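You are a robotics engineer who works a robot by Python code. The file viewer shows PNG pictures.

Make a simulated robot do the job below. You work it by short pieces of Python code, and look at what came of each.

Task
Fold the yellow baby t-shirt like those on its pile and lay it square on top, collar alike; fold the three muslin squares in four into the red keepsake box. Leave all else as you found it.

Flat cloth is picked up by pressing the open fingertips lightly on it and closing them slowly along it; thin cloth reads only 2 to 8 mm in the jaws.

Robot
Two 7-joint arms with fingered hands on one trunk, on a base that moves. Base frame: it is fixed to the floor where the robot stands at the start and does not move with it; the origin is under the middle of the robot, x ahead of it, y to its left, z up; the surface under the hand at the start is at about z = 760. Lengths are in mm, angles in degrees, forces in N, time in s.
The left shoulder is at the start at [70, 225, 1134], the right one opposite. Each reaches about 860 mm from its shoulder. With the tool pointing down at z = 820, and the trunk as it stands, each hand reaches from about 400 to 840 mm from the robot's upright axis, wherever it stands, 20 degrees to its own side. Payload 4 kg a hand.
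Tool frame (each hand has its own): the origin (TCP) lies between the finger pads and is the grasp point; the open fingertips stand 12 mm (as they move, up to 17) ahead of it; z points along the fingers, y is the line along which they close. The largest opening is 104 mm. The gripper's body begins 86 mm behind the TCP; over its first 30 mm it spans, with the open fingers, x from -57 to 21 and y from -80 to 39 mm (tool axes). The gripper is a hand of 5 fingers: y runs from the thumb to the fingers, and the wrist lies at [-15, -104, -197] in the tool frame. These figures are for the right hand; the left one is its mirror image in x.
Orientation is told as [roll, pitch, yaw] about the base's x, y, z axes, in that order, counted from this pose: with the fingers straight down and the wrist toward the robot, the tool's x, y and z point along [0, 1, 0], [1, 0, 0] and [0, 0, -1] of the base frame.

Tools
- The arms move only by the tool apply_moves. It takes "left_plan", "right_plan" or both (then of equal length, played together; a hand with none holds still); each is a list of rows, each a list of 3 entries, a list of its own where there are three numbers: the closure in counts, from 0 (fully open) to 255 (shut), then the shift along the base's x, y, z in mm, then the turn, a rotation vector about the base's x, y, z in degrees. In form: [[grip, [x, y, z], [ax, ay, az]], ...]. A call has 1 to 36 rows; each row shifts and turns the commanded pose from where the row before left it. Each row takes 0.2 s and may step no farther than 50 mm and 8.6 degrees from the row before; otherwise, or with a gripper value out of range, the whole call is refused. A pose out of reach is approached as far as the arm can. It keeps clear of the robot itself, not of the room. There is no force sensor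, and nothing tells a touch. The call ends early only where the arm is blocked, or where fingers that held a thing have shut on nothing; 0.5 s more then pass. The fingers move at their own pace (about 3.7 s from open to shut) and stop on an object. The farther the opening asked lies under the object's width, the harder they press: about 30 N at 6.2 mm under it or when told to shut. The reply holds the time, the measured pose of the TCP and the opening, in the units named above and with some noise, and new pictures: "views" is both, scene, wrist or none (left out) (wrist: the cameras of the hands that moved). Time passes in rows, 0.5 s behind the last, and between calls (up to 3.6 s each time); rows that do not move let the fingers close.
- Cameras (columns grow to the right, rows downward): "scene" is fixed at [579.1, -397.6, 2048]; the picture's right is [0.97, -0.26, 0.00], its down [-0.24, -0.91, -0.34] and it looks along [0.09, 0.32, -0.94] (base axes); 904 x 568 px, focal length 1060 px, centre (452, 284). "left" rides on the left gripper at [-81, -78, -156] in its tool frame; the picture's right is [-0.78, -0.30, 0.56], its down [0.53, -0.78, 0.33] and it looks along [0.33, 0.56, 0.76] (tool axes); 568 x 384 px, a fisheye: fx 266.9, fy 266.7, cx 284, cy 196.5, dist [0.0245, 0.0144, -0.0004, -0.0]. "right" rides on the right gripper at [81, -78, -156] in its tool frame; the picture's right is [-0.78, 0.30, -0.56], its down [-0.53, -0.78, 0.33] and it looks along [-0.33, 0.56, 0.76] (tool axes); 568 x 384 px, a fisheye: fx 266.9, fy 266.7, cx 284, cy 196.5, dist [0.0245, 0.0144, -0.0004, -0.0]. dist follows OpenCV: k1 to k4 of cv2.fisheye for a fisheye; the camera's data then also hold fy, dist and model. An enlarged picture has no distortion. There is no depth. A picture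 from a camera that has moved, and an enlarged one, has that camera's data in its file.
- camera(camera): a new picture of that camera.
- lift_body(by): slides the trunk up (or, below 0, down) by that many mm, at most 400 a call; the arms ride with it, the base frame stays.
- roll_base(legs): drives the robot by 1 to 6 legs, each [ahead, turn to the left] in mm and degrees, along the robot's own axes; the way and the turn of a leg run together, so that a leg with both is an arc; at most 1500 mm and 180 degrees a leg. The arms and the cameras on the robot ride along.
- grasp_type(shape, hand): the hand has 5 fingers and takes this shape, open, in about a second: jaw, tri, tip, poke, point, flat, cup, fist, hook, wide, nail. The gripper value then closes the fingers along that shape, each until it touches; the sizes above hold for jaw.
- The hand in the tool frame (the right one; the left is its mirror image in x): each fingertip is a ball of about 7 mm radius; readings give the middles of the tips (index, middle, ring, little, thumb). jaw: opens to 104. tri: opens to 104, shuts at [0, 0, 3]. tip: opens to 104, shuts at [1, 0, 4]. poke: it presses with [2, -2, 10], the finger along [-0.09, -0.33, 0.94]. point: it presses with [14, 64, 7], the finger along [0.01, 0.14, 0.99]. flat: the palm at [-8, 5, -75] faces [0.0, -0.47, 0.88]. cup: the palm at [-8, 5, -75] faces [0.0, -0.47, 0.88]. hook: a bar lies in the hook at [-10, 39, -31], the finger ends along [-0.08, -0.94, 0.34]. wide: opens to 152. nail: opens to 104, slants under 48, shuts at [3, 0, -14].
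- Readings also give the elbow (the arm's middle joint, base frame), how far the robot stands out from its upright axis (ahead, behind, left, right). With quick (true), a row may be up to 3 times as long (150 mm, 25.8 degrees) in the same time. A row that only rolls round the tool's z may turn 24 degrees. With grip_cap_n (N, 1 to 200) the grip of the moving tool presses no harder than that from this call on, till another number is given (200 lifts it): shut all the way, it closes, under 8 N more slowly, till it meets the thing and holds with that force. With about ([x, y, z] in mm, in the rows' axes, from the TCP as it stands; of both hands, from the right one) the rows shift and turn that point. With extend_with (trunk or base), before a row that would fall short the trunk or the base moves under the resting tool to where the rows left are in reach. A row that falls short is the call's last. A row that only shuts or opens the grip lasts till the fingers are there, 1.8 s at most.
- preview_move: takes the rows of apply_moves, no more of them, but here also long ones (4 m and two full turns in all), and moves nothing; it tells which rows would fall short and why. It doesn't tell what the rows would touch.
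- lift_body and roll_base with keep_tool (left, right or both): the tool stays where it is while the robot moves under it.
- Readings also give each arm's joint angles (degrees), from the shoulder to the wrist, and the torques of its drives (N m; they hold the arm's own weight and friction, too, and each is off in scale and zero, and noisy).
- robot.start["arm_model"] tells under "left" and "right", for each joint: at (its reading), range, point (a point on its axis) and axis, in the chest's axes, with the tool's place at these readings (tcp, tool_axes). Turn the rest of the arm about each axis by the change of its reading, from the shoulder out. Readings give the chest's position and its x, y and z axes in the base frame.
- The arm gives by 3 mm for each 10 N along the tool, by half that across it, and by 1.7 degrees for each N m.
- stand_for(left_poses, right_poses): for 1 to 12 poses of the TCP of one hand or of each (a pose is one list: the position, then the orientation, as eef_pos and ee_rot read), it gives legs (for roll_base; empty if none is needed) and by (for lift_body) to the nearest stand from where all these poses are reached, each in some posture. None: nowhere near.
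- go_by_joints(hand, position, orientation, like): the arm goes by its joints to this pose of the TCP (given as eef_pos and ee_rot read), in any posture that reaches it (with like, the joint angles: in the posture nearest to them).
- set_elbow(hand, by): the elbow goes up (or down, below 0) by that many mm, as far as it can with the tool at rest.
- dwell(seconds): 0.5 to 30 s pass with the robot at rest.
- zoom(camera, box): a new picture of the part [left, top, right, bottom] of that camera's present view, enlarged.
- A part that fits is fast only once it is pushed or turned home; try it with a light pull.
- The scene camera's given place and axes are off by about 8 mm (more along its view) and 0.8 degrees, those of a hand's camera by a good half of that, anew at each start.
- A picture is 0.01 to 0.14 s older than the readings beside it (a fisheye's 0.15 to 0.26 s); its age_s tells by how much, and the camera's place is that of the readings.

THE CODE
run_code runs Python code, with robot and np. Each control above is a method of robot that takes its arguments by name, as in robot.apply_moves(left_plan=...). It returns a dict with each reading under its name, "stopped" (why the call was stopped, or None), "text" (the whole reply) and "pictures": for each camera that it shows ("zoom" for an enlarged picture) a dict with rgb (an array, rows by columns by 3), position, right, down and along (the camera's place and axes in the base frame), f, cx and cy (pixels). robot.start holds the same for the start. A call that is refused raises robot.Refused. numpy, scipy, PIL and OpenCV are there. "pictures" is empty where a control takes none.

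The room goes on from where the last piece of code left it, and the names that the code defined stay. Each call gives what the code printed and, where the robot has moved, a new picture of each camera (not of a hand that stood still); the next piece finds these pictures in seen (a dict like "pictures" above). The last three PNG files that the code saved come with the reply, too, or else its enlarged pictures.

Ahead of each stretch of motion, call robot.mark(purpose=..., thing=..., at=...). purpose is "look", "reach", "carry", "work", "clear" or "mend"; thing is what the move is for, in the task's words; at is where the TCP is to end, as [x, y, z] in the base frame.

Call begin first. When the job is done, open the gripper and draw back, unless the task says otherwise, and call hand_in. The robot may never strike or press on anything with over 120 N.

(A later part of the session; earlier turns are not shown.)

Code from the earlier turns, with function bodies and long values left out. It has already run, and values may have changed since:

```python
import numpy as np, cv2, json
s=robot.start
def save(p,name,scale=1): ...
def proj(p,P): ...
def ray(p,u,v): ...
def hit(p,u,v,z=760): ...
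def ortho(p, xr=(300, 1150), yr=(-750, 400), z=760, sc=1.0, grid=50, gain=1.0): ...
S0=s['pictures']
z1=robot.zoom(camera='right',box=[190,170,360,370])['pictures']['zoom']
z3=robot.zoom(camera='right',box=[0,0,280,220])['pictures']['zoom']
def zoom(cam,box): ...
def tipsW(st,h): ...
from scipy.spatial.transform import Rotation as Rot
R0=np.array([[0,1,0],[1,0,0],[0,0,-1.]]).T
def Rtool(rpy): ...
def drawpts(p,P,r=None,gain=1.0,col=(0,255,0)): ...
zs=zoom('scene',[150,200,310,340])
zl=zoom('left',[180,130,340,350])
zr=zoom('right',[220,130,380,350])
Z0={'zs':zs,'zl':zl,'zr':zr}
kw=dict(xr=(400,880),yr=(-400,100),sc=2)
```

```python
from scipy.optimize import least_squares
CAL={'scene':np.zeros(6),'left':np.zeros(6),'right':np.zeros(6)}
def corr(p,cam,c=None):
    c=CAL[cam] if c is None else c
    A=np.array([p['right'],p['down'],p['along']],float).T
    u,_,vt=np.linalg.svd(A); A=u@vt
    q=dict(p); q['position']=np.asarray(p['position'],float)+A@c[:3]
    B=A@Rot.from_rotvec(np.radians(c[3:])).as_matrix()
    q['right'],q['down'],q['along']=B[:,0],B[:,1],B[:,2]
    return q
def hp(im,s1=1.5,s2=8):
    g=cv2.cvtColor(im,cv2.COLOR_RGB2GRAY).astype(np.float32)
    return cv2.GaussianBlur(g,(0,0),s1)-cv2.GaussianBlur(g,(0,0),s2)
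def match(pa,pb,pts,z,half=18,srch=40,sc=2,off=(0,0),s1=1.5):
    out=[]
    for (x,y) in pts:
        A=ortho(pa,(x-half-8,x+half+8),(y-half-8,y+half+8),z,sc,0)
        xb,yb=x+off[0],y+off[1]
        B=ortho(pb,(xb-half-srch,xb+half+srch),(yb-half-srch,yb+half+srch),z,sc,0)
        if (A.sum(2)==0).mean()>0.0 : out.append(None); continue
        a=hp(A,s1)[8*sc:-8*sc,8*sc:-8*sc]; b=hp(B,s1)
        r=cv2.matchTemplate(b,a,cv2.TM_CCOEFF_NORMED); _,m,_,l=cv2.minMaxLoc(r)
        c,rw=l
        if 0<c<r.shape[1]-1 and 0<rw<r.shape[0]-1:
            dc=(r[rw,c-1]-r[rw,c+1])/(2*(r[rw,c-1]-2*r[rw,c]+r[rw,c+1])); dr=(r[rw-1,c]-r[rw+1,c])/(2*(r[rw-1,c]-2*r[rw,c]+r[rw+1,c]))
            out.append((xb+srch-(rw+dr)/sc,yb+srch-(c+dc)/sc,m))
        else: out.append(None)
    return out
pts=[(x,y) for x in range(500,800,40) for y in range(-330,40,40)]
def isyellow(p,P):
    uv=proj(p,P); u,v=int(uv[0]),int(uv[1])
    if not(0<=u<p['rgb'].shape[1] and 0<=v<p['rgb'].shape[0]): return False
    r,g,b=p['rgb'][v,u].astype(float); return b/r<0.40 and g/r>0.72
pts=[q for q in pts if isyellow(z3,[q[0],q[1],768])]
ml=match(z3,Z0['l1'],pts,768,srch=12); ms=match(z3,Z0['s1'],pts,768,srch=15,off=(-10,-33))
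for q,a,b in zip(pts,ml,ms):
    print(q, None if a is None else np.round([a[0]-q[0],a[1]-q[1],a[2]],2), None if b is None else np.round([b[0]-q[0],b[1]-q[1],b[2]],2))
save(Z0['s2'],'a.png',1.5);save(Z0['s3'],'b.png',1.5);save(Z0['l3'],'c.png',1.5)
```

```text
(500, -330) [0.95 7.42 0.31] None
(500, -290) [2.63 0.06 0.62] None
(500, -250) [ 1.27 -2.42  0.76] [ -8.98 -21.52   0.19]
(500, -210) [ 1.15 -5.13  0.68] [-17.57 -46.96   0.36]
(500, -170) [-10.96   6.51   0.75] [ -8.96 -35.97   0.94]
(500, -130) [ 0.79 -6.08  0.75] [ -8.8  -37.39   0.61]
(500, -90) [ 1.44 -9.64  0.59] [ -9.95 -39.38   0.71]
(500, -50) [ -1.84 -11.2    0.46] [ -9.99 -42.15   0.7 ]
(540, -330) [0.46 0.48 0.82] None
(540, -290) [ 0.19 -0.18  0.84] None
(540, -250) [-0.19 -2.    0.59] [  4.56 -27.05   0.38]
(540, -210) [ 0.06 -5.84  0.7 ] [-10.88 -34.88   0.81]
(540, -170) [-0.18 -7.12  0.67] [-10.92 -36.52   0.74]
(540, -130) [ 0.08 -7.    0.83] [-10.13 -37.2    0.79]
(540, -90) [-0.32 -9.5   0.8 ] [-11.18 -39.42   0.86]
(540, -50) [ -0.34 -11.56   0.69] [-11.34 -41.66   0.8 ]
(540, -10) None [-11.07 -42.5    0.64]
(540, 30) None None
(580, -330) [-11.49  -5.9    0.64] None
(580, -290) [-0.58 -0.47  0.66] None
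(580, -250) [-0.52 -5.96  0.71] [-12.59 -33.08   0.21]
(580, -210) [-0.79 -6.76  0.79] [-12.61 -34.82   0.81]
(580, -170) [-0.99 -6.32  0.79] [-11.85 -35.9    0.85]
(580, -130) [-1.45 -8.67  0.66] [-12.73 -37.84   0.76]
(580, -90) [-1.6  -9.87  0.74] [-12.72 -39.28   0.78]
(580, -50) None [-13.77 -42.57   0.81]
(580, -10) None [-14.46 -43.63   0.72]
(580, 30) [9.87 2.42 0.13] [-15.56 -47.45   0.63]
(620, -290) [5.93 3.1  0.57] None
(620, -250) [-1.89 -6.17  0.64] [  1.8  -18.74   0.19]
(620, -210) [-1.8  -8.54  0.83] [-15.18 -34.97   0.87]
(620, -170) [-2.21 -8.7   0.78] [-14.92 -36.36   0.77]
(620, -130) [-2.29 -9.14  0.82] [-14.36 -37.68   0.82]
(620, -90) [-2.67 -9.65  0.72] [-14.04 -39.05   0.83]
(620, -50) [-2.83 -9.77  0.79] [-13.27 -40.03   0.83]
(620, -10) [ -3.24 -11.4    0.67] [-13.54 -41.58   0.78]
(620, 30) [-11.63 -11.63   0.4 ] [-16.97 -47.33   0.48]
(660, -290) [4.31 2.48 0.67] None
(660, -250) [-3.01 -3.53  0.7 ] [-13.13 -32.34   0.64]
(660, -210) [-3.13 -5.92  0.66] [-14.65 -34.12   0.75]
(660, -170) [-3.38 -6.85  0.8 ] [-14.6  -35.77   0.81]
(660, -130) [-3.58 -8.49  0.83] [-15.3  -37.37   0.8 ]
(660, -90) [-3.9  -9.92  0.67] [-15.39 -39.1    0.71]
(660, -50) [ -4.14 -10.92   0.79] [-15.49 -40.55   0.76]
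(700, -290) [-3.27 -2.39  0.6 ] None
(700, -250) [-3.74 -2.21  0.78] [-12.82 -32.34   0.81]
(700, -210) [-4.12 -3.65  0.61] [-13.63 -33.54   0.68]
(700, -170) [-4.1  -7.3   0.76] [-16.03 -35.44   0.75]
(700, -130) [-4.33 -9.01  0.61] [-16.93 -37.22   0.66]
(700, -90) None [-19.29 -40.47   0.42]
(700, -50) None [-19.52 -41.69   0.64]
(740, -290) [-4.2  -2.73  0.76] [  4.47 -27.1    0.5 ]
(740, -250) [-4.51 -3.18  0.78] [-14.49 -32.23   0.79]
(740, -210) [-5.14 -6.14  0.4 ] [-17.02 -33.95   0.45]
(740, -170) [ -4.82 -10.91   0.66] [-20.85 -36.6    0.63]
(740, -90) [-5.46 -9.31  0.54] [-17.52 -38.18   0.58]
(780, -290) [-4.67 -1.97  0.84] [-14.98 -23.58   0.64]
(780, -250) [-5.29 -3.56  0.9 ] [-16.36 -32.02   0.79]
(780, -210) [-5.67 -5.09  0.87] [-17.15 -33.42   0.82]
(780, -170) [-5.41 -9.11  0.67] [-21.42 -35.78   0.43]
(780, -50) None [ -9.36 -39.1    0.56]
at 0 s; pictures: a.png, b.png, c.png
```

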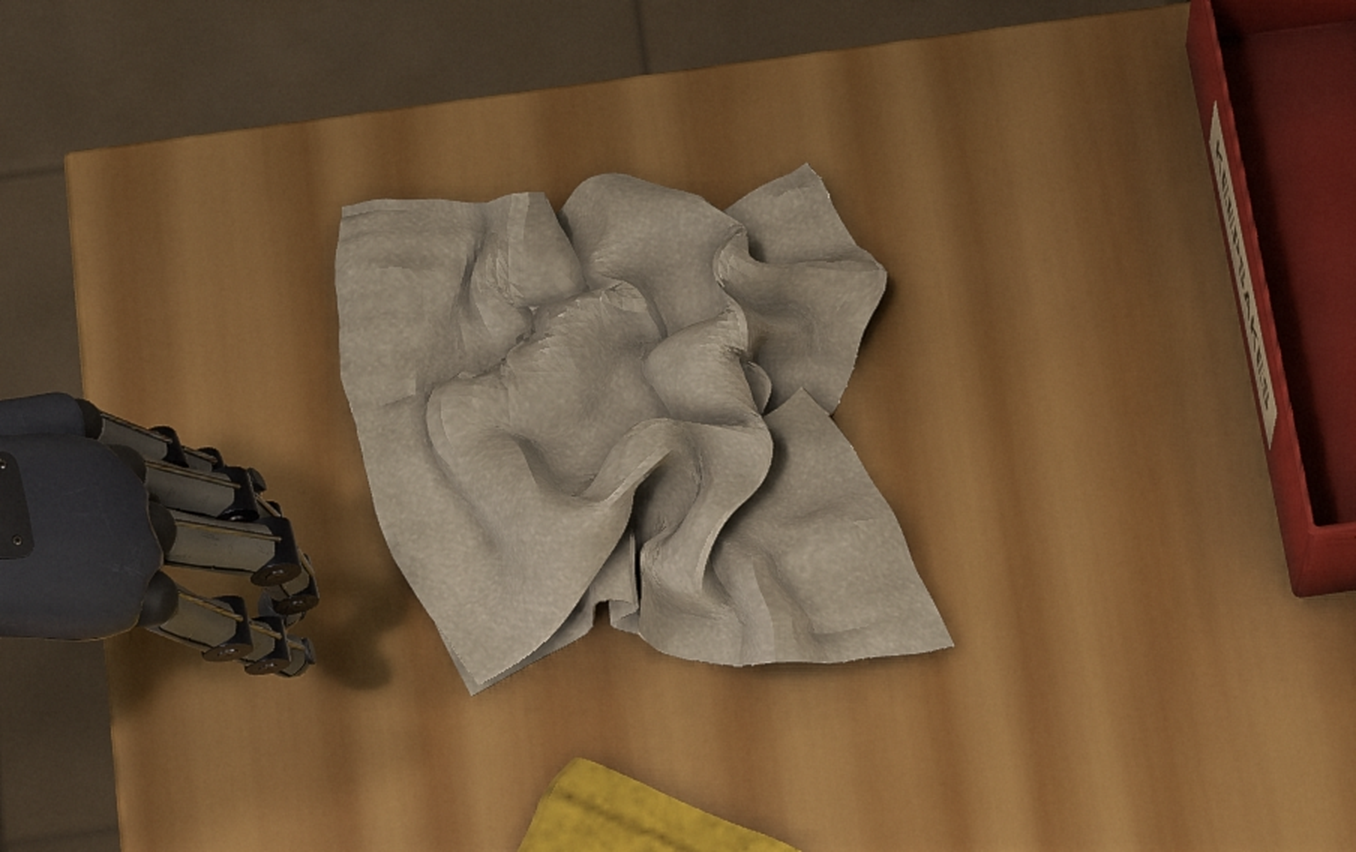

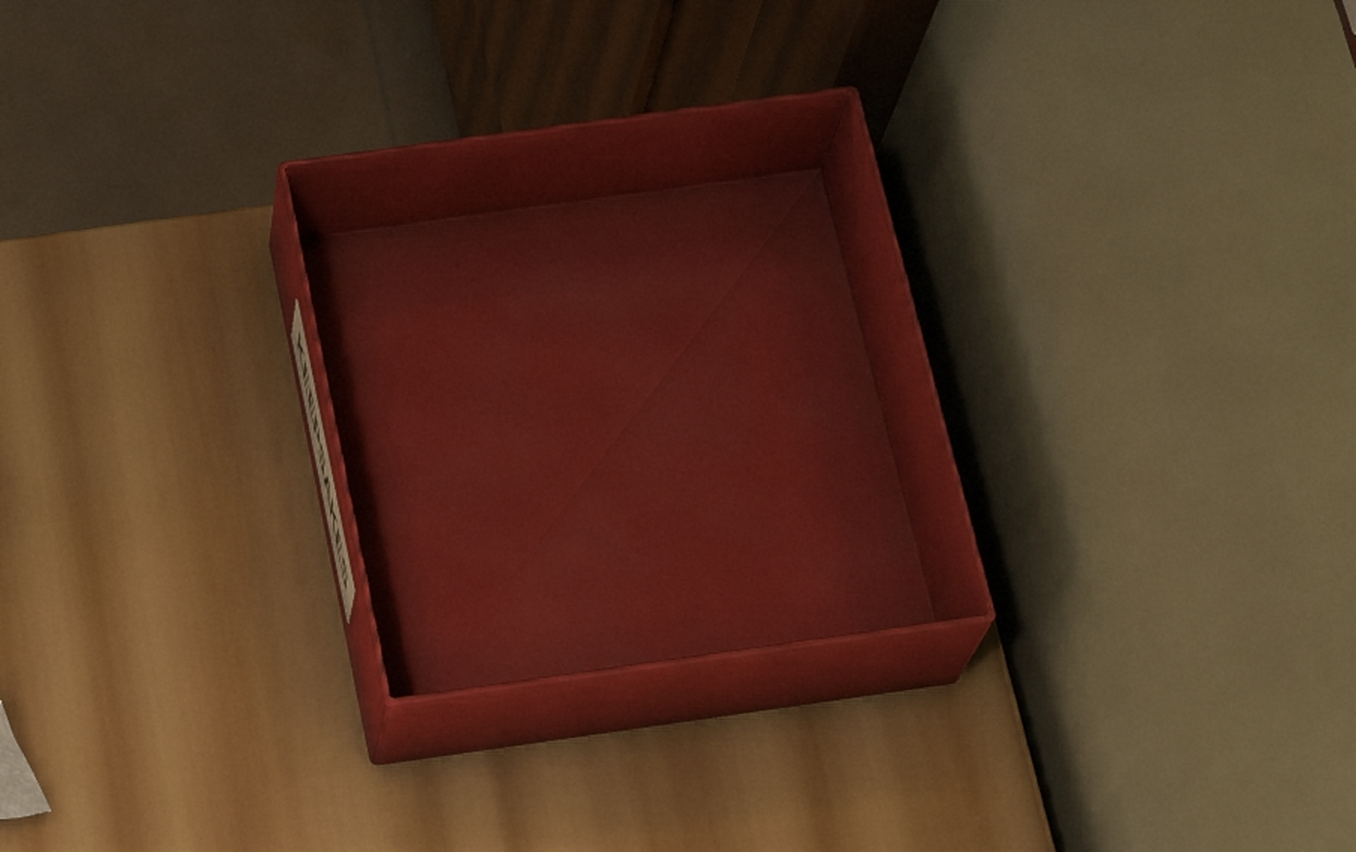

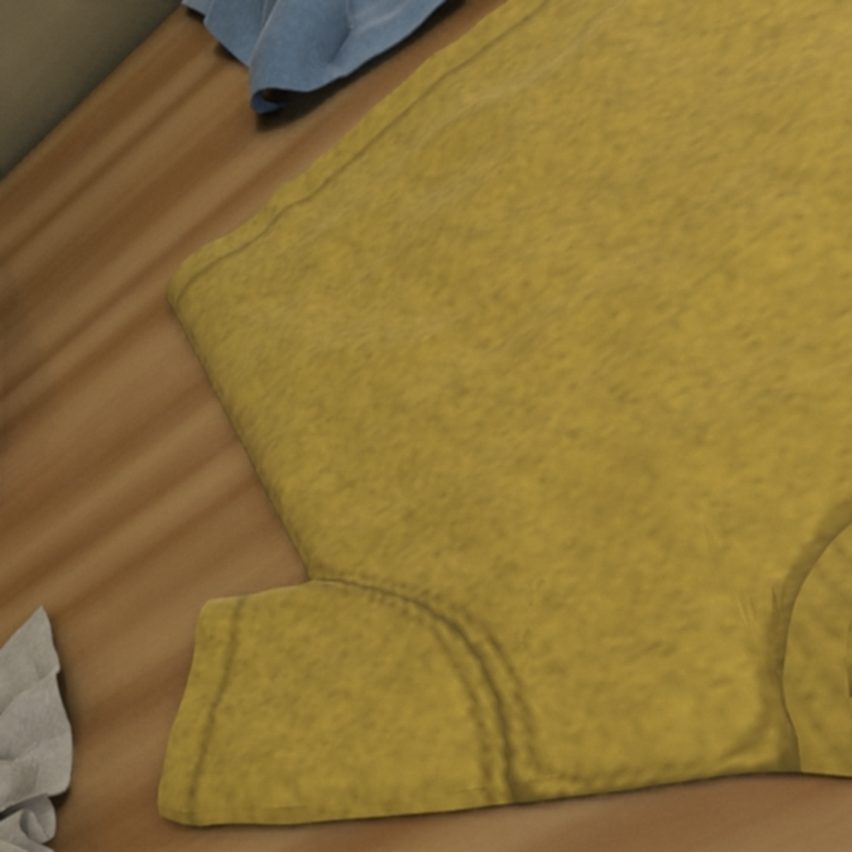

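```python
OBS=[]   # each: dict(obs=[(cam,pic,uv,sig_px)], fixed=None or xyz, sig, kind)
def lite(p): return {k:v for k,v in p.items() if k!='rgb'}
def addpt(obs,kind='free',fixed=None,sig=2.0,name=''):
    OBS.append(dict(obs=[(c,lite(p),np.array(uv,float),sg) for c,p,uv,sg in obs],kind=kind,fixed=fixed,sig=sig,name=name))
for q,a,b in zip(pts,ml,ms):
    o=[('right',z3,proj(z3,[q[0],q[1],768]),0.5)]
    if a is not None and a[2]>0.64 and abs(a[0]-q[0]+(q[0]-530)*0.023)<2.5: o.append(('left',Z0['l1'],proj(Z0['l1'],[a[0],a[1],768]),0.5))
    if b is not None and b[2]>0.64: o.append(('scene',Z0['s1'],proj(Z0['s1'],[b[0],b[1],768]),1.0))
    if len(o)==3: addpt(o,'shirt')
tl=tipsW(s,'left'); tr=tipsW(s,'right')
for i,uv in enumerate([(467,187),(415,223),(358,249),None,(615,703)]):
    if uv: addpt([('left',zl,np.array(uv)/1.5,1.0)],'fixed',tl[i],2.0)
for i,uv in enumerate([(402,173),(453,212),(515,243),None,(232,722)]):
    if uv: addpt([('right',zr,np.array(uv)/1.5,1.0)],'fixed',tr[i],2.0)
for i,uv in [(0,(962,553)),(1,(948,472)),(4,(350,680))]:
    addpt([('scene',zs,np.array(uv)/1.5,1.0)],'fixed',tl[i],2.0)
addpt([('scene',Z0['s2'],np.array([65,154])/1.5,1.5),('left',zl,np.array([194,710])/1.5,2)],'table',name='table NL')
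addpt([('scene',Z0['s3'],np.array([371,764])/1.5,1.5),('right',z3,(309,200),1)],'table',name='box NR')
addpt([('scene',Z0['s3'],np.array([959,682])/1.5,1.5),('right',z3,(414,208),1)],'table',name='box FR')
addpt([('scene',Z0['s3'],np.array([993,614])/1.5,1.5),('right',z3,(418,161),1)],'free',name='box FR top')
addpt([('scene',Z0['s2'],np.array([954,647])/1.5,1),('right',z3,(208,187),1),('left',Z0['l3'],np.array([42,605])/1.5,1)],'free',name='white FR')
addpt([('scene',Z0['s2'],np.array([472,695])/1.5,1),('left',zl,np.array([579,220])/1.5,1)],'free',name='white NR')
def tri(rays):
    A=np.zeros((3,3)); b=np.zeros(3)
    for o,w in rays:
        M=np.eye(3)-np.outer(w,w); A+=M; b+=M@o
    return np.linalg.solve(A,b)
def BA(ztprior=(760,6),verbose=True):
    global ZT
    from scipy.sparse import lil_matrix
    X0=[]
    for o in OBS:
        if o['kind']=='fixed': X0.append(o['fixed'])
        else: X0.append(tri([(corr(p,c)['position'],ray(corr(p,c),*uv)) for c,p,uv,sg in o['obs']]))
    x0=np.concatenate([CAL['scene'],CAL['left'],CAL['right'],[ztprior[0]],np.ravel(X0)])
    ci={'scene':0,'left':6,'right':12}
    def f(x,sp=None):
        r=[x[0:6]/[6,6,10,.6,.6,.6],x[6:12]/[3.5,3.5,5,.4,.4,.4],x[12:18]/[3.5,3.5,5,.4,.4,.4],[(x[18]-ztprior[0])/ztprior[1]]]
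        if sp is not None: sp+= [[i] for i in range(19)]
        cache={}
        for j,o in enumerate(OBS):
            P=x[19+3*j:22+3*j]; pj=list(range(19+3*j,22+3*j))
            for c,p,uv,sg in o['obs']:
                k=(c,tuple(p['position']),p['f'],p['cx'],p['cy'])
                if k not in cache: cache[k]=corr(p,c,x[ci[c]:ci[c]+6])
                r.append((proj(cache[k],P)-uv)/sg)
                if sp is not None: sp+=[pj+list(range(ci[c],ci[c]+6))]*2
            if o['kind']=='fixed':
                r.append((P-o['fixed'])/o['sig'])
                if sp is not None: sp+=[pj]*3
            if o['kind']=='table':
                r.append([(P[2]-x[18])/1.0])
                if sp is not None: sp+=[pj+[18]]
            if o['kind']=='shirt':
                r.append([(P[2]-x[18]-7)/5.0])
                if sp is not None: sp+=[pj+[18]]
        return np.concatenate(r)
    sp=[]; r0=f(x0,sp); S=lil_matrix((len(r0),len(x0)),dtype=int)
    for i,l in enumerate(sp): S[i,l]=1
    from scipy.optimize._numdiff import approx_derivative,group_columns
    g=group_columns(S)
    jac=lambda x: approx_derivative(f,x,method='2-point',abs_step=1e-4,sparsity=(S,g)).toarray()
    sol=least_squares(f,x0,jac=jac,loss='soft_l1',max_nfev=40)
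    x=sol.x
    for c in ci: CAL[c]=x[ci[c]:ci[c]+6].copy()
    ZT=x[18]; C=np.linalg.inv(sol.jac.T@sol.jac)
    if verbose:
        print({c:np.round(v,2).tolist() for c,v in CAL.items()},'ZT',round(ZT,1),'+-',round(np.sqrt(C[18,18]),1),'rms',np.sqrt(np.mean(f(x)**2)))
        for j,o in enumerate(OBS):
            if o['name']: print(o['name'],np.round(x[19+3*j:22+3*j],1))
    return x[19:].reshape(-1,3)
X=BA()
print(np.round([X[j] for j,o in enumerate(OBS) if o['kind']=='shirt'],1))
print(np.round([X[j]-o['fixed'] for j,o in enumerate(OBS) if o['kind']=='fixed'],1))
```

```text
{'scene': [2.97, -3.06, 11.34, 0.74, -0.2, 0.35], 'left': [6.63, -3.01, -8.35, 0.07, 0.01, 0.17], 'right': [0.08, 6.72, 7.52, 0.22, 0.47, 0.11]} ZT 770.6 +- 3.5 rms 1.9987319652573199
table NL [444.3 292.8 790.3]
box NR [813.1  36.6 776.7]
box FR [1029.5   15.2  777. ]
box FR top [1028.7   17.1  837. ]
white FR [700.9  57.  773.3]
white NR [540.1  84.9 768.2]
[[ 532.9 -222.9  774.7]
 [ 532.9 -184.8  774.5]
 [ 533.9 -145.8  773.3]
 [ 533.2 -108.4  774.1]
 [ 533.1  -70.8  774.4]
 [ 570.7 -223.2  775.5]
 [ 571.7 -184.4  774.1]
 [ 571.  -146.8  774.8]
 [ 571.2 -108.6  774.6]
 [ 607.6 -223.8  777. ]
 [ 608.2 -185.4  776.2]
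 [ 608.9 -147.   775.4]
 [ 609.5 -108.5  774.6]
 [ 610.5  -69.4  773.5]
 [ 610.5  -31.3  773.5]
 [ 648.9 -260.8  774.2]
 [ 647.7 -222.9  775.1]
 [ 648.  -184.7  774.7]
 [ 647.6 -146.7  775. ]
 [ 647.6 -108.7  775. ]
 [ 647.8  -70.4  774.7]
 [ 689.  -260.7  773. ]
 [ 686.1 -184.8  775.3]
 [ 726.8 -260.9  773.9]
 [ 763.9 -297.9  775.2]
 [ 764.6 -260.9  774.5]
 [ 764.  -222.7  774.8]]
[[ 2.9 -3.9  0.6]
 [ 3.1 -2.1  0.9]
 [ 3.5 -2.4  0.8]
 [-1.7 -2.7 -1.3]
 [-0.6 -3.   0.3]
 [-1.6 -2.6 -0.3]
 [-2.1 -3.  -0.3]
 [-3.9 -1.3  0.1]
 [ 0.8 -1.9 -0.7]
 [-0.1 -1.  -0.4]
 [-1.3 -2.6 -0.6]]
at 0 s; pictures: none, as the robot has not moved
```

```python
def BA(ztprior=(760,6),verbose=True,iters=25,reset=False):
    global ZT
    from scipy.sparse import lil_matrix
    from scipy.optimize._numdiff import approx_derivative,group_columns
    if reset:
        for c in CAL: CAL[c]=np.zeros(6)
    X0=[]
    for o in OBS:
        if o['kind']=='fixed': X0.append(o['fixed'])
        else: X0.append(tri([(corr(p,c)['position'],ray(corr(p,c),*uv)) for c,p,uv,sg in o['obs']]))
    x=np.concatenate([CAL['scene'],CAL['left'],CAL['right'],[ztprior[0]],np.ravel(X0)])
    ci={'scene':0,'left':6,'right':12}
    def f(x,sp=None):
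        r=[x[0:6]/[6,6,10,.6,.6,.6],x[6:12]/[3.5,3.5,5,.4,.4,.4],x[12:18]/[3.5,3.5,5,.4,.4,.4],[(x[18]-ztprior[0])/ztprior[1]]]
        if sp is not None: sp+= [[i] for i in range(19)]
        cache={}
        for j,o in enumerate(OBS):
            P=x[19+3*j:22+3*j]; pj=list(range(19+3*j,22+3*j))
            for c,p,uv,sg in o['obs']:
                k=(c,tuple(p['position']),p['f'],p['cx'],p['cy'])
                if k not in cache: cache[k]=corr(p,c,x[ci[c]:ci[c]+6])
                r.append((proj(cache[k],P)-uv)/sg)
                if sp is not None: sp+=[pj+list(range(ci[c],ci[c]+6))]*2
            if o['kind']=='fixed':
                r.append((P-o['fixed'])/o['sig'])
                if sp is not None: sp+=[pj]*3
            if o['kind']=='table':
                r.append([(P[2]-x[18])/1.0])
                if sp is not None: sp+=[pj+[18]]
            if o['kind']=='shirt':
                r.append([(P[2]-x[18]-7)/8.0])
                if sp is not None: sp+=[pj+[18]]
        return np.concatenate(r)
    sp=[]; r0=f(x,sp); S=lil_matrix((len(r0),len(x)),dtype=int)
    for i,l in enumerate(sp): S[i,l]=1
    g=group_columns(S)
    for it in range(iters):
        r=f(x); J=approx_derivative(f,x,method='2-point',abs_step=1e-4,sparsity=(S,g)).toarray()
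        w=np.ones_like(r) if it<2 else 1/np.sqrt(1+(r/2)**2)
        w[:19]=1
        H=(J*w[:,None]).T@J; dx=-np.linalg.solve(H,(J*w[:,None]).T@r); x=x+dx
        if np.abs(dx).max()<0.01 and it>3: break
    for c in ci: CAL[c]=x[ci[c]:ci[c]+6].copy()
    ZT=x[18]; C=np.linalg.inv(H)
    X=x[19:].reshape(-1,3)
    if verbose:
        print({c:np.round(v,2).tolist() for c,v in CAL.items()},'ZT',round(ZT,1),'+-',round(np.sqrt(C[18,18]),1),'rms',np.sqrt(np.mean(f(x)**2)),it)
        print('sd',np.round(np.sqrt(np.diag(C)[:18]),2))
        for j,o in enumerate(OBS):
            if o['name']: print(o['name'],np.round(X[j],1),[np.round(proj(corr(p,c),X[j])-uv,1).tolist() for c,p,uv,sg in o['obs']])
    return X
X=BA(reset=True)
for j,o in enumerate(OBS):
    if o['kind']=='shirt': print(np.round(X[j],1),[np.round(proj(corr(p,c),X[j])-uv,1).tolist() for c,p,uv,sg in o['obs']])
print(np.round([X[j]-o['fixed'] for j,o in enumerate(OBS) if o['kind']=='fixed'],1))
```

```text
{'scene': [-3.2, -4.24, 7.14, 0.85, 0.12, 0.16], 'left': [3.83, -1.6, -4.96, -0.45, 0.28, 0.06], 'right': [-0.63, 2.43, 9.18, -0.21, 0.25, -0.4]} ZT 761.4 +- 2.4 rms 0.6565229328543398 8
sd [4.96 5.03 4.28 0.23 0.23 0.17 1.24 1.15 1.48 0.2  0.23 0.14 1.14 1.08
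 1.77 0.19 0.19 0.14]
table NL [446.7 329.4 761.3] [[0.2, 0.3], [-0.7, 0.4]]
box NR [822.6  50.9 761.2] [[0.9, 1.0], [-1.0, -0.3]]
box FR [1040.4   25.8  761.6] [[-0.0, -0.2], [-0.0, 0.4]]
box FR top [1039.2   28.1  821.1] [[-0.6, -0.7], [1.1, 0.3]]
white FR [704.1  63.2 765.3] [[-0.5, -0.4], [0.5, 0.3], [-0.1, -0.3]]
white NR [541.7  90.8 760.6] [[0.0, 0.1], [-0.1, 0.0]]
[ 534.8 -220.3  769.9] [[-0.0, 0.2], [-0.0, -0.1], [0.0, -0.2]]
[ 534.7 -181.9  769.6] [[-0.0, 0.2], [-0.1, -0.1], [-0.2, -0.2]]
[ 535.6 -142.6  768.1] [[0.0, -0.1], [0.0, 0.1], [0.0, 0.1]]
[ 534.8 -104.8  768.7] [[-0.1, 0.1], [0.0, -0.0], [0.1, -0.0]]
[534.5 -66.8 768.9] [[0.1, 0.0], [0.0, -0.0], [-0.3, -0.3]]
[ 572.9 -220.4  770.3] [[0.0, 0.1], [0.0, -0.0], [0.1, -0.3]]
[ 573.9 -181.3  768.7] [[-0.0, -0.0], [0.1, 0.0], [0.2, -0.2]]
[ 573.  -143.4  769.3] [[-0.1, 0.1], [-0.0, -0.1], [0.1, -0.1]]
[ 573.1 -104.9  768.9] [[-0.0, 0.0], [-0.0, -0.0], [0.1, 0.2]]
[ 610.1 -220.8  771.5] [[0.0, 0.1], [0.0, -0.0], [0.0, -0.2]]
[ 610.6 -182.2  770.5] [[-0.1, 0.0], [0.0, -0.0], [0.2, -0.1]]
[ 611.3 -143.5  769.5] [[-0.0, -0.0], [0.1, 0.0], [0.1, 0.0]]
[ 611.8 -104.6  768.5] [[-0.0, -0.0], [0.1, 0.0], [0.1, 0.0]]
[612.7 -65.1 767.1] [[0.0, -0.1], [0.1, 0.1], [0.1, 0.0]]
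[612.6 -26.6 766.8] [[-0.0, -0.1], [-0.0, 0.1], [0.2, 0.3]]
[ 651.9 -258.   768.3] [[-0.0, 0.0], [-0.1, -0.0], [-0.1, 0.2]]
[ 650.6 -219.8  769.1] [[-0.0, 0.0], [0.0, -0.0], [0.0, -0.1]]
[ 650.8 -181.3  768.6] [[0.1, 0.1], [0.0, -0.0], [-0.1, -0.2]]
[ 650.3 -143.   768.7] [[-0.0, -0.0], [0.1, 0.0], [0.0, -0.1]]
[ 650.3 -104.6  768.4] [[0.1, -0.0], [-0.0, 0.0], [-0.2, -0.0]]
[650.4 -65.9 767.9] [[0.0, -0.0], [0.0, 0.0], [-0.0, 0.0]]
[ 692.3 -257.8  766.7] [[0.1, 0.0], [0.1, 0.0], [-0.0, -0.3]]
[ 689.3 -181.3  768.7] [[0.1, -0.1], [-0.0, 0.1], [-0.1, 0.1]]
[ 730.5 -257.8  767.2] [[0.2, 0.0], [0.0, 0.0], [-0.1, -0.1]]
[ 768.1 -294.5  768.6] [[-0.8, -1.0], [-0.3, 0.0], [0.0, 9.6]]
[ 768.7 -257.7  767.4] [[0.0, 0.0], [0.1, 0.0], [0.1, -0.3]]
[ 768.1 -219.2  767.5] [[0.1, -0.0], [0.1, 0.0], [-0.0, -0.2]]
[[ 0.6 -0.7  0.2]
 [ 0.4  0.6  0.7]
 [ 0.7  0.   0.6]
 [-2.3 -0.3 -0.4]
 [ 0.6 -0.   0.5]
 [-0.1  0.3 -0.2]
 [-0.4  0.  -0.3]
 [-1.3  0.2 -0.2]
 [ 1.8  0.6  0.1]
 [ 0.8  1.5  0.5]
 [-0.6 -0.4 -0.1]]
at 0 s; pictures: none, as the robot has not moved
```

```python
OBS[:]=[o for j,o in enumerate(OBS) if not(o['kind']=='shirt' and abs(X[j][0]-768.1)<1 and abs(X[j][1]+294.5)<1)]
X=BA(verbose=False)
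sc0=corr(S0['scene'],'scene')
a=hit(sc0,218,158,761); b=hit(sc0,249,567,761); c=hit(sc0,513,119,761); d=hit(sc0,805,567,761); e=hit(sc0,722,245,761)
print(a,b,c,d,e, np.degrees(np.arctan2(*(c-a)[[1,0]])),np.degrees(np.arctan2(*(a-b)[[1,0]]))-90,np.degrees(np.arctan2(*(e-d)[[1,0]]))-90)
TH=-6.4
RT=Rot.from_euler('z',TH,degrees=True).as_matrix()
def T2B(P): return np.asarray(P,float)@RT.T
def B2T(P): return np.asarray(P,float)@RT
def inT(p,cam):
    q=corr(p,cam)
    for k in ('position','right','down','along'): q[k]=B2T(q[k])
    return q
kw=dict(xr=(350,1100),yr=(-620,420),sc=1.2)
save(ortho(inT(S0['scene'],'scene'),z=764,gain=1.3,**kw),'a.png')
save(ortho(inT(S0['right'],'right'),z=764,**kw),'b.png')
save(ortho(inT(z3,'right'),z=768,xr=(420,900),yr=(-350,170),sc=2),'c.png')
```

```text
[447.34819356 328.97520633 761.        ] [ 382.02109701 -208.44502261  761.        ] [848.44043413 282.16525735 761.        ] [1011.59278982 -379.23376481  761.        ] [1059.83687375   31.37991715  761.        ] -6.656659392329847 -6.930690396700001 -6.701109671366169
at 0 s; pictures: a.png, b.png, c.png
```

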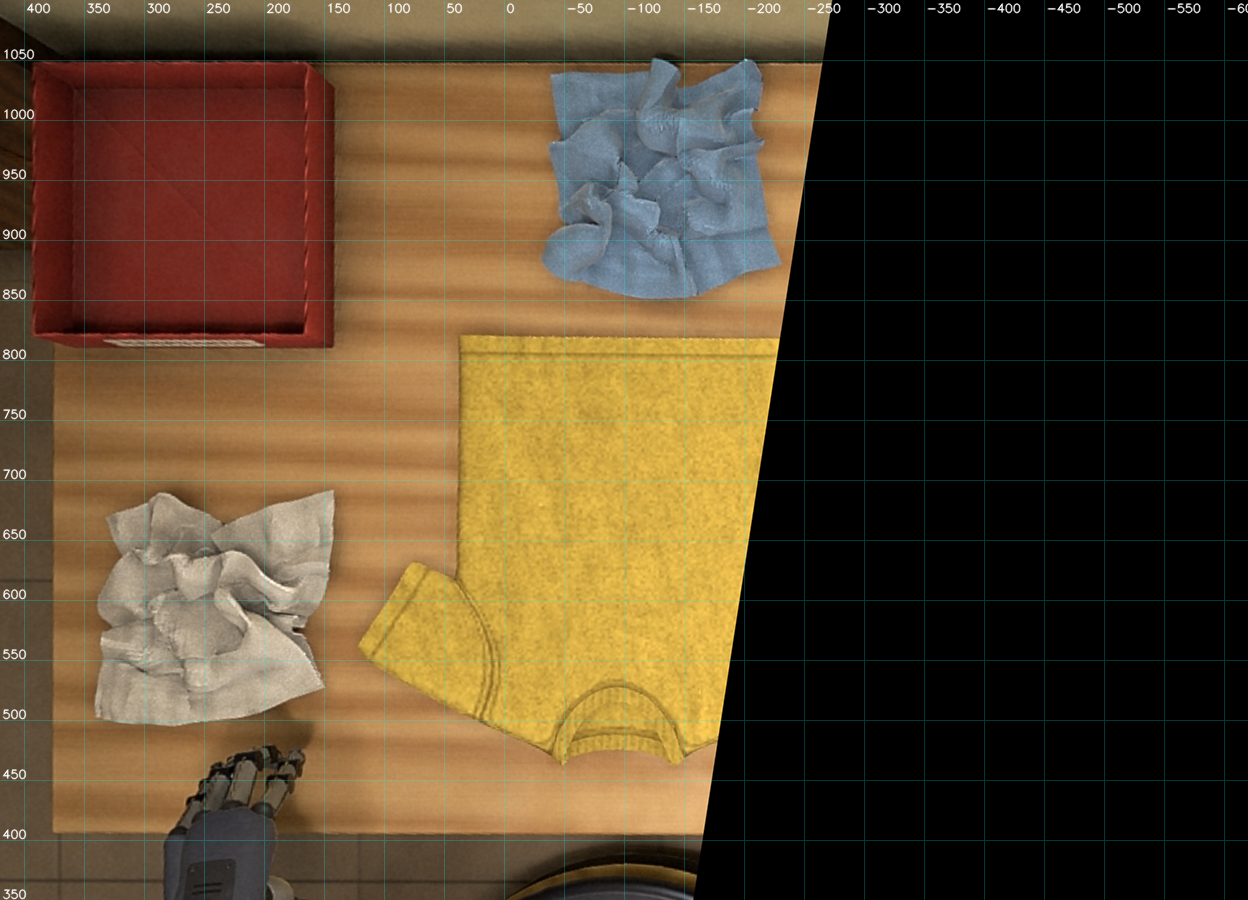

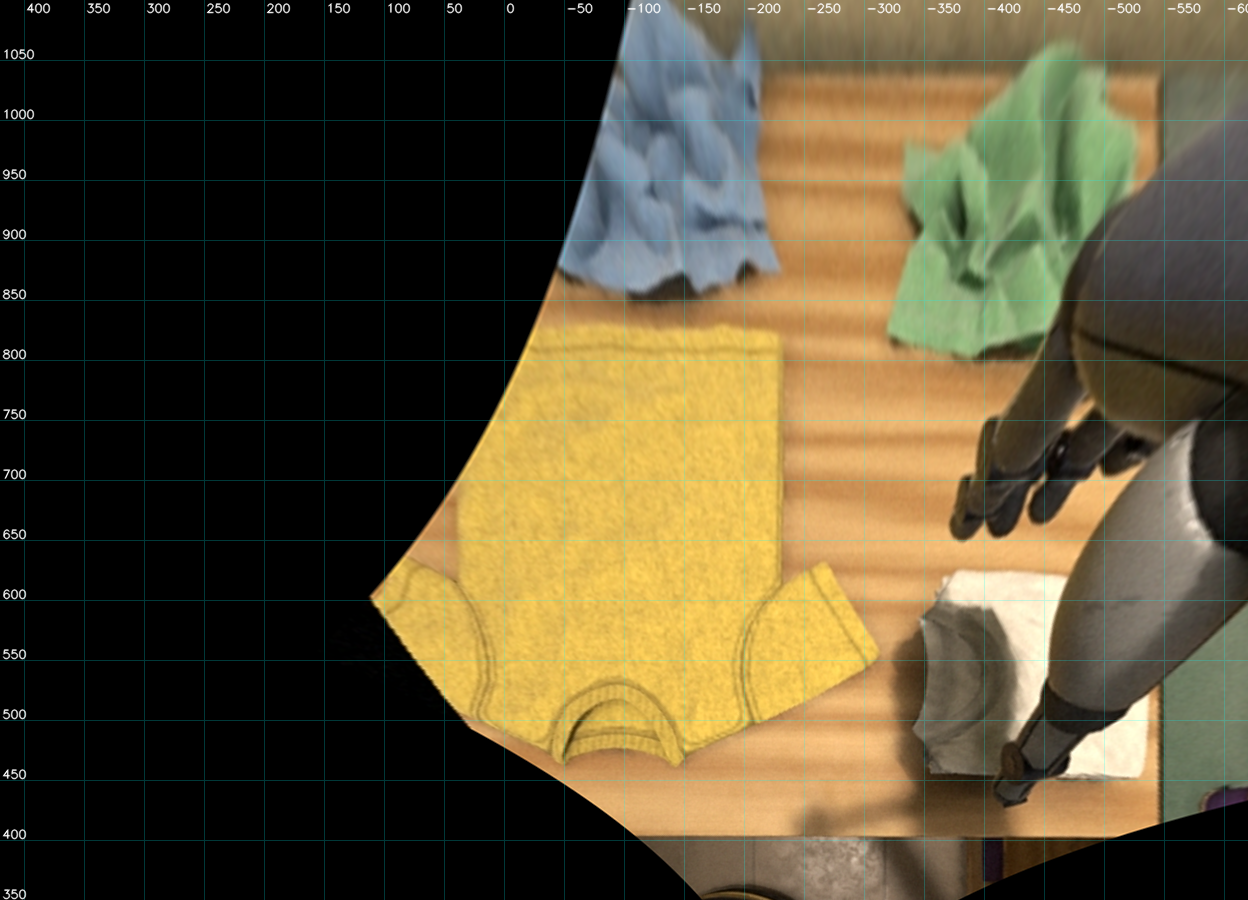

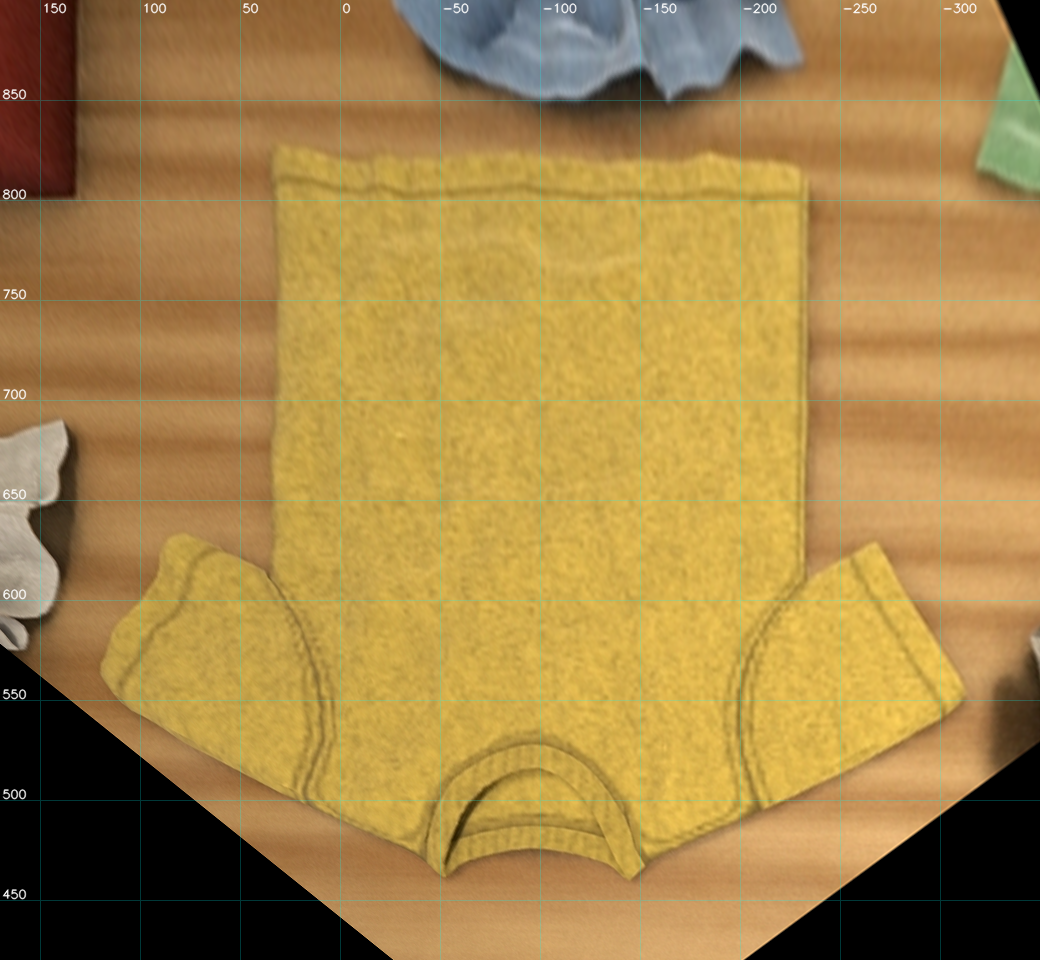

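```python
TH=-6.65
RT=Rot.from_euler('z',TH,degrees=True).as_matrix()
AM=s['arm_model']
def rod(a,t):
    K=np.array([[0,-a[2],a[1]],[a[2],0,-a[0]],[-a[1],a[0],0]]); return np.eye(3)+np.sin(t)*K+(1-np.cos(t))*K@K
_A={h:dict(at=np.array(m['at']),pt=np.array(m['point']),ax=np.array(m['axis'])/np.linalg.norm(m['axis'],axis=1)[:,None],tcp=np.array(m['tcp']),R=np.array(m['tool_axes']).T,rg=np.array(m['range'])) for h,m in AM.items()}
def fk(h,q):
    m=_A[h]; R=np.eye(3); t=np.zeros(3); P=[];Ax=[]
    for i in range(7):
        P.append(R@m['pt'][i]+t); Ax.append(R@m['ax'][i])
        Ri=rod(m['ax'][i],np.radians(q[i]-m['at'][i])); t=R@(m['pt'][i]-Ri@m['pt'][i])+t; R=R@Ri
    return R@m['tcp']+t,R@m['R'],np.array(P),np.array(Ax)
def ik(h,p,R,q0,it=60):
    q=np.array(q0,float); rg=_A[h]['rg']
    for k in range(it):
        t,Rt,P,Ax=fk(h,q)
        e=np.r_[p-t,200*Rot.from_matrix(R@Rt.T).as_rotvec()]
        if np.linalg.norm(e)<0.3: break
        J=np.vstack([np.cross(Ax,t-P).T,200*Ax.T])
        w=np.ones(7)
        for _ in range(3):
            Jw=J*w; dq=np.degrees(w*(Jw.T@np.linalg.solve(Jw@Jw.T+100*np.eye(6),e)))
            bad=((q+dq<rg[:,0]+1)&(dq<0)&(q<rg[:,0]+1.5))|((q+dq>rg[:,1]-1)&(dq>0)&(q>rg[:,1]-1.5))
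            if not bad.any(): break
            w[bad]=0
        dq*=min(1,20/max(np.abs(dq).max(),1e-9)); q=np.clip(q+dq,rg[:,0]+1,rg[:,1]-1)
    return q,np.linalg.norm(e),P
def RtT(yaw,pitch=0,roll=0): return Rtool([roll,pitch,yaw])
SEED={'right':[np.array([10,60,10,110,60,-70,25.]),np.array([40,30,20,90,20,-80,0.])]}
SEED['left']=[np.array([10,60,-10,110,-60,-70,-25.]),np.array([40,30,-20,90,-20,-80,0.])]
print(fk('left',_A['right']['at']*[1,1,-1,1,-1,1,-1])[0], fk('left',_A['right']['at'])[0])
def reach(h,P,yaw,base=(100,-90,1134),pitch=0,roll=0):
    best=None
    for q0 in SEED[h]:
        q,e,PP=ik(h,np.array(P,float)-base,RtT(yaw,pitch,roll),q0)
        if best is None or e<best[1]: best=(q,e,PP)
        if e<0.5: break
    return best
for yaw in (0,-45,-90):
    print('left yaw',yaw)
    for u in range(900,200,-50):
        print(u,''.join('#' if reach('left',(u,v,772),yaw,(0,0,1134))[1]<1 else '.' for v in range(500,-350,-50)))
```

```text
[ 458.60423136  480.04797414 -132.21810927] [ 439.98903516  400.07636768 -233.29782404]
left yaw 0
900 .................
850 .................
800 .................
750 ..#########......
700 #############....
650 ##############...
600 ###############..
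550 ###############..
500 ###############..
450 ###############..
400 ###############..
350 ###############..
300 ####.....######..
250 ###......######..
left yaw -45
900 .................
850 .................
800 .................
750 ......###........
700 ...##########....
650 .#############...
600 ###############..
550 ################.
500 ################.
450 #################
400 #################
350 #################
300 #######..########
250 #####.....######.
left yaw -90
900 .................
850 .................
800 .................
750 .................
700 .................
650 .....#######.....
600 ..############...
550 .##############..
500 ################.
450 #################
400 #################
350 #################
300 #################
250 #################
at 0 s; pictures: none, as the robot has not moved
```

```python
SEED['left']=SEED['right']
Z0['p1']=zoom('right',[200,180,310,300])
Z0['p2']=zoom('right',[265,300,345,370])
Z0['p3']=zoom('left',[470,0,568,120])
save(Z0['p1'],'a.png',1.5);save(Z0['p2'],'b.png',1.5)
save(ortho(inT(z1,'right'),z=785,xr=(400,680),yr=(-570,-280),sc=3,grid=25),'c.png')
```

```text
at 0 s; pictures: a.png, b.png, c.png
```

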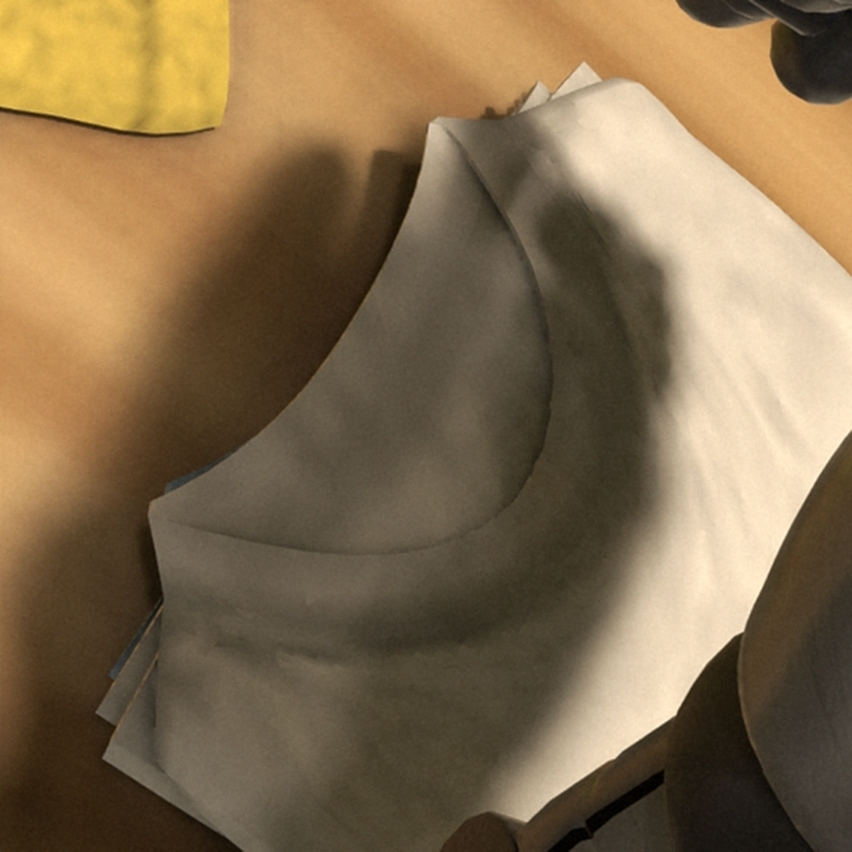

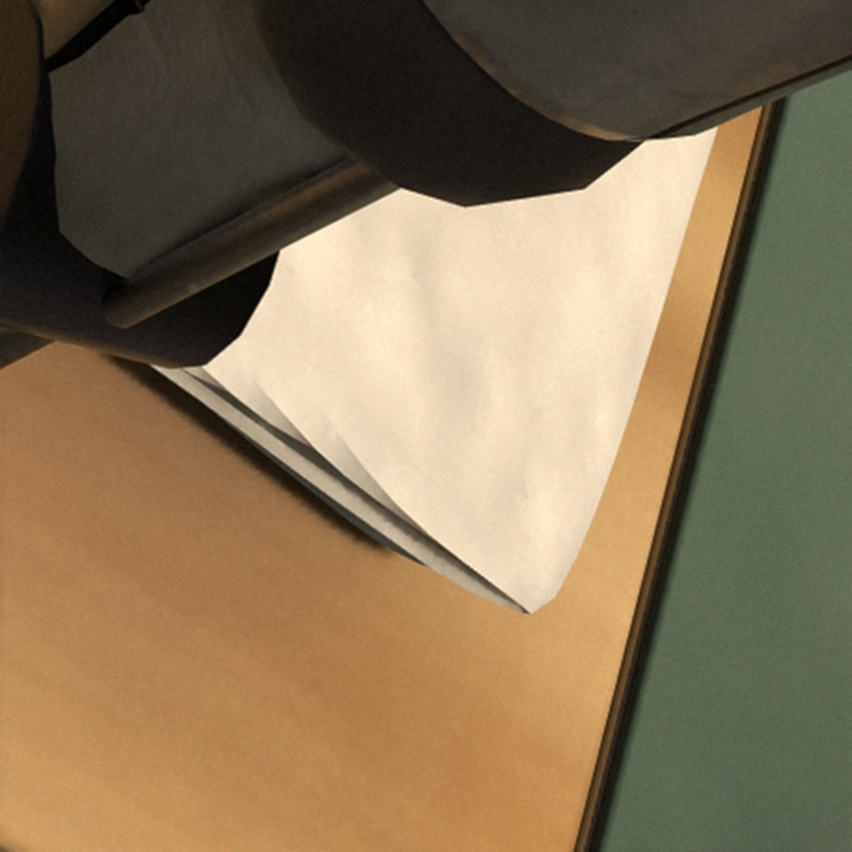

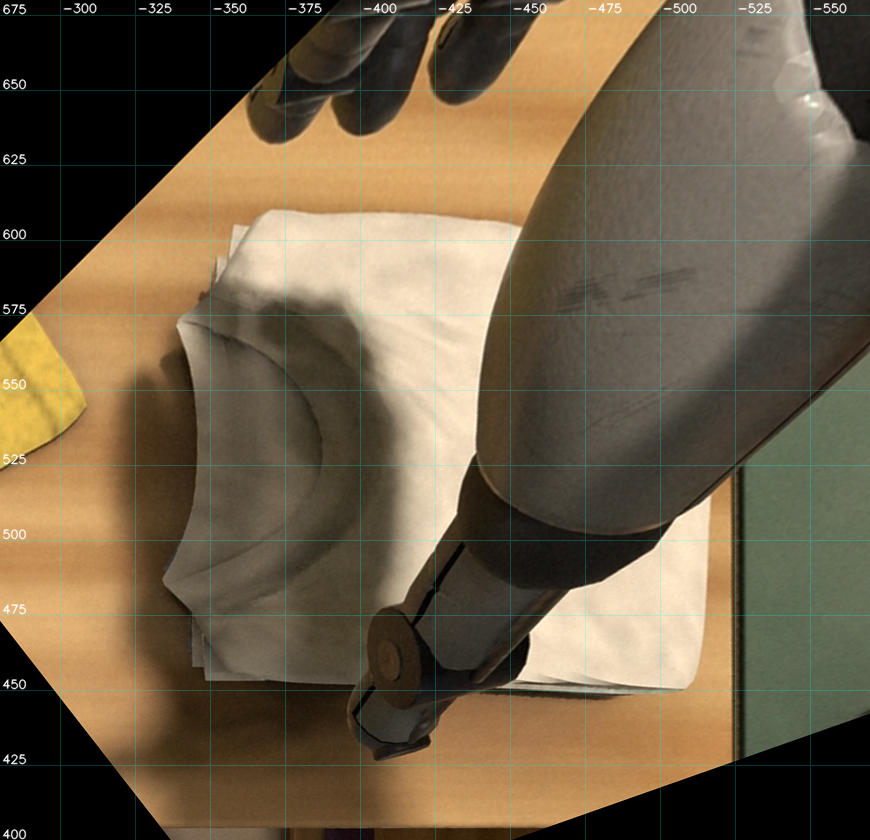

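```python
def show(r,keys=('time_s','stopped','left_eef_pos','left_ee_rot','left_opening','right_eef_pos','right_ee_rot','right_opening','robot x, y, heading','chest position','left_elbow','right_elbow')):
    for k in keys:
        if k in r: print(k,r[k],end=' | ')
    print()
    for h in ('left','right'):
        if h+'_eef_pos' in r: print(' T',h,np.round(B2T(r[h+'_eef_pos']),1),'q',r[h+'_joint angles'],'tq',r[h+'_joint torques'])
robot.mark(purpose='reach',thing='yellow baby t-shirt',at=T2B([800,16,800]).round().tolist())
r=robot.roll_base(legs=[[135,-20]])
print(r['text'])
ST=r
```

```text
time_s: 2.0
left_eef_pos: [565.2, -95.3, 876.1]
left_ee_rot: [0.0, 0.0, -20.1]
left_opening: 103.7
left_shape: jaw
left_fingertips: [[-5.7, 57.2, 3.1], [11.0, 58.9, 4.7], [27.8, 59.2, 0.2], [42.7, 57.3, -19.4], [0.5, -58.9, 2.5]]
left_joint angles: [16.8, -1.0, -28.7, 132.4, -11.4, -114.5, 22.1]
left_joint torques: [8.76, -2.6, 0.74, 4.44, -0.13, 0.8, 0.11]
left_elbow: [373.0, 111.0, 824.0]
right_eef_pos: [406.0, -549.9, 901.3]
right_ee_rot: [0.1, 0.0, -20.1]
right_opening: 103.7
right_shape: jaw
right_fingertips: [[6.1, 57.4, 3.8], [-11.3, 59.2, 4.5], [-27.4, 59.2, -0.4], [-43.1, 56.8, -18.4], [0.3, -58.3, 2.5]]
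right_joint angles: [-10.2, 64.3, 19.2, 125.5, 57.3, -76.7, 24.7]
right_joint torques: [6.26, 11.18, 8.55, 0.61, -0.26, 0.64, -0.1]
right_elbow: [10.0, -538.0, 996.0]
trunk travel left (down, up): [-629.0, 311.0]
robot x, y, heading: [130.5, -25.5, -19.9]
stands out: [520.0, 270.0, 310.0, 600.0]
chest position: [130.0, -22.7, 1134.4]
chest axes: [[0.9389, -0.3441, 0.0003], [0.3441, 0.9389, 0.0], [-0.0003, 0.0001, 1.0]]
at 2 s; pictures: scene, right, left
```

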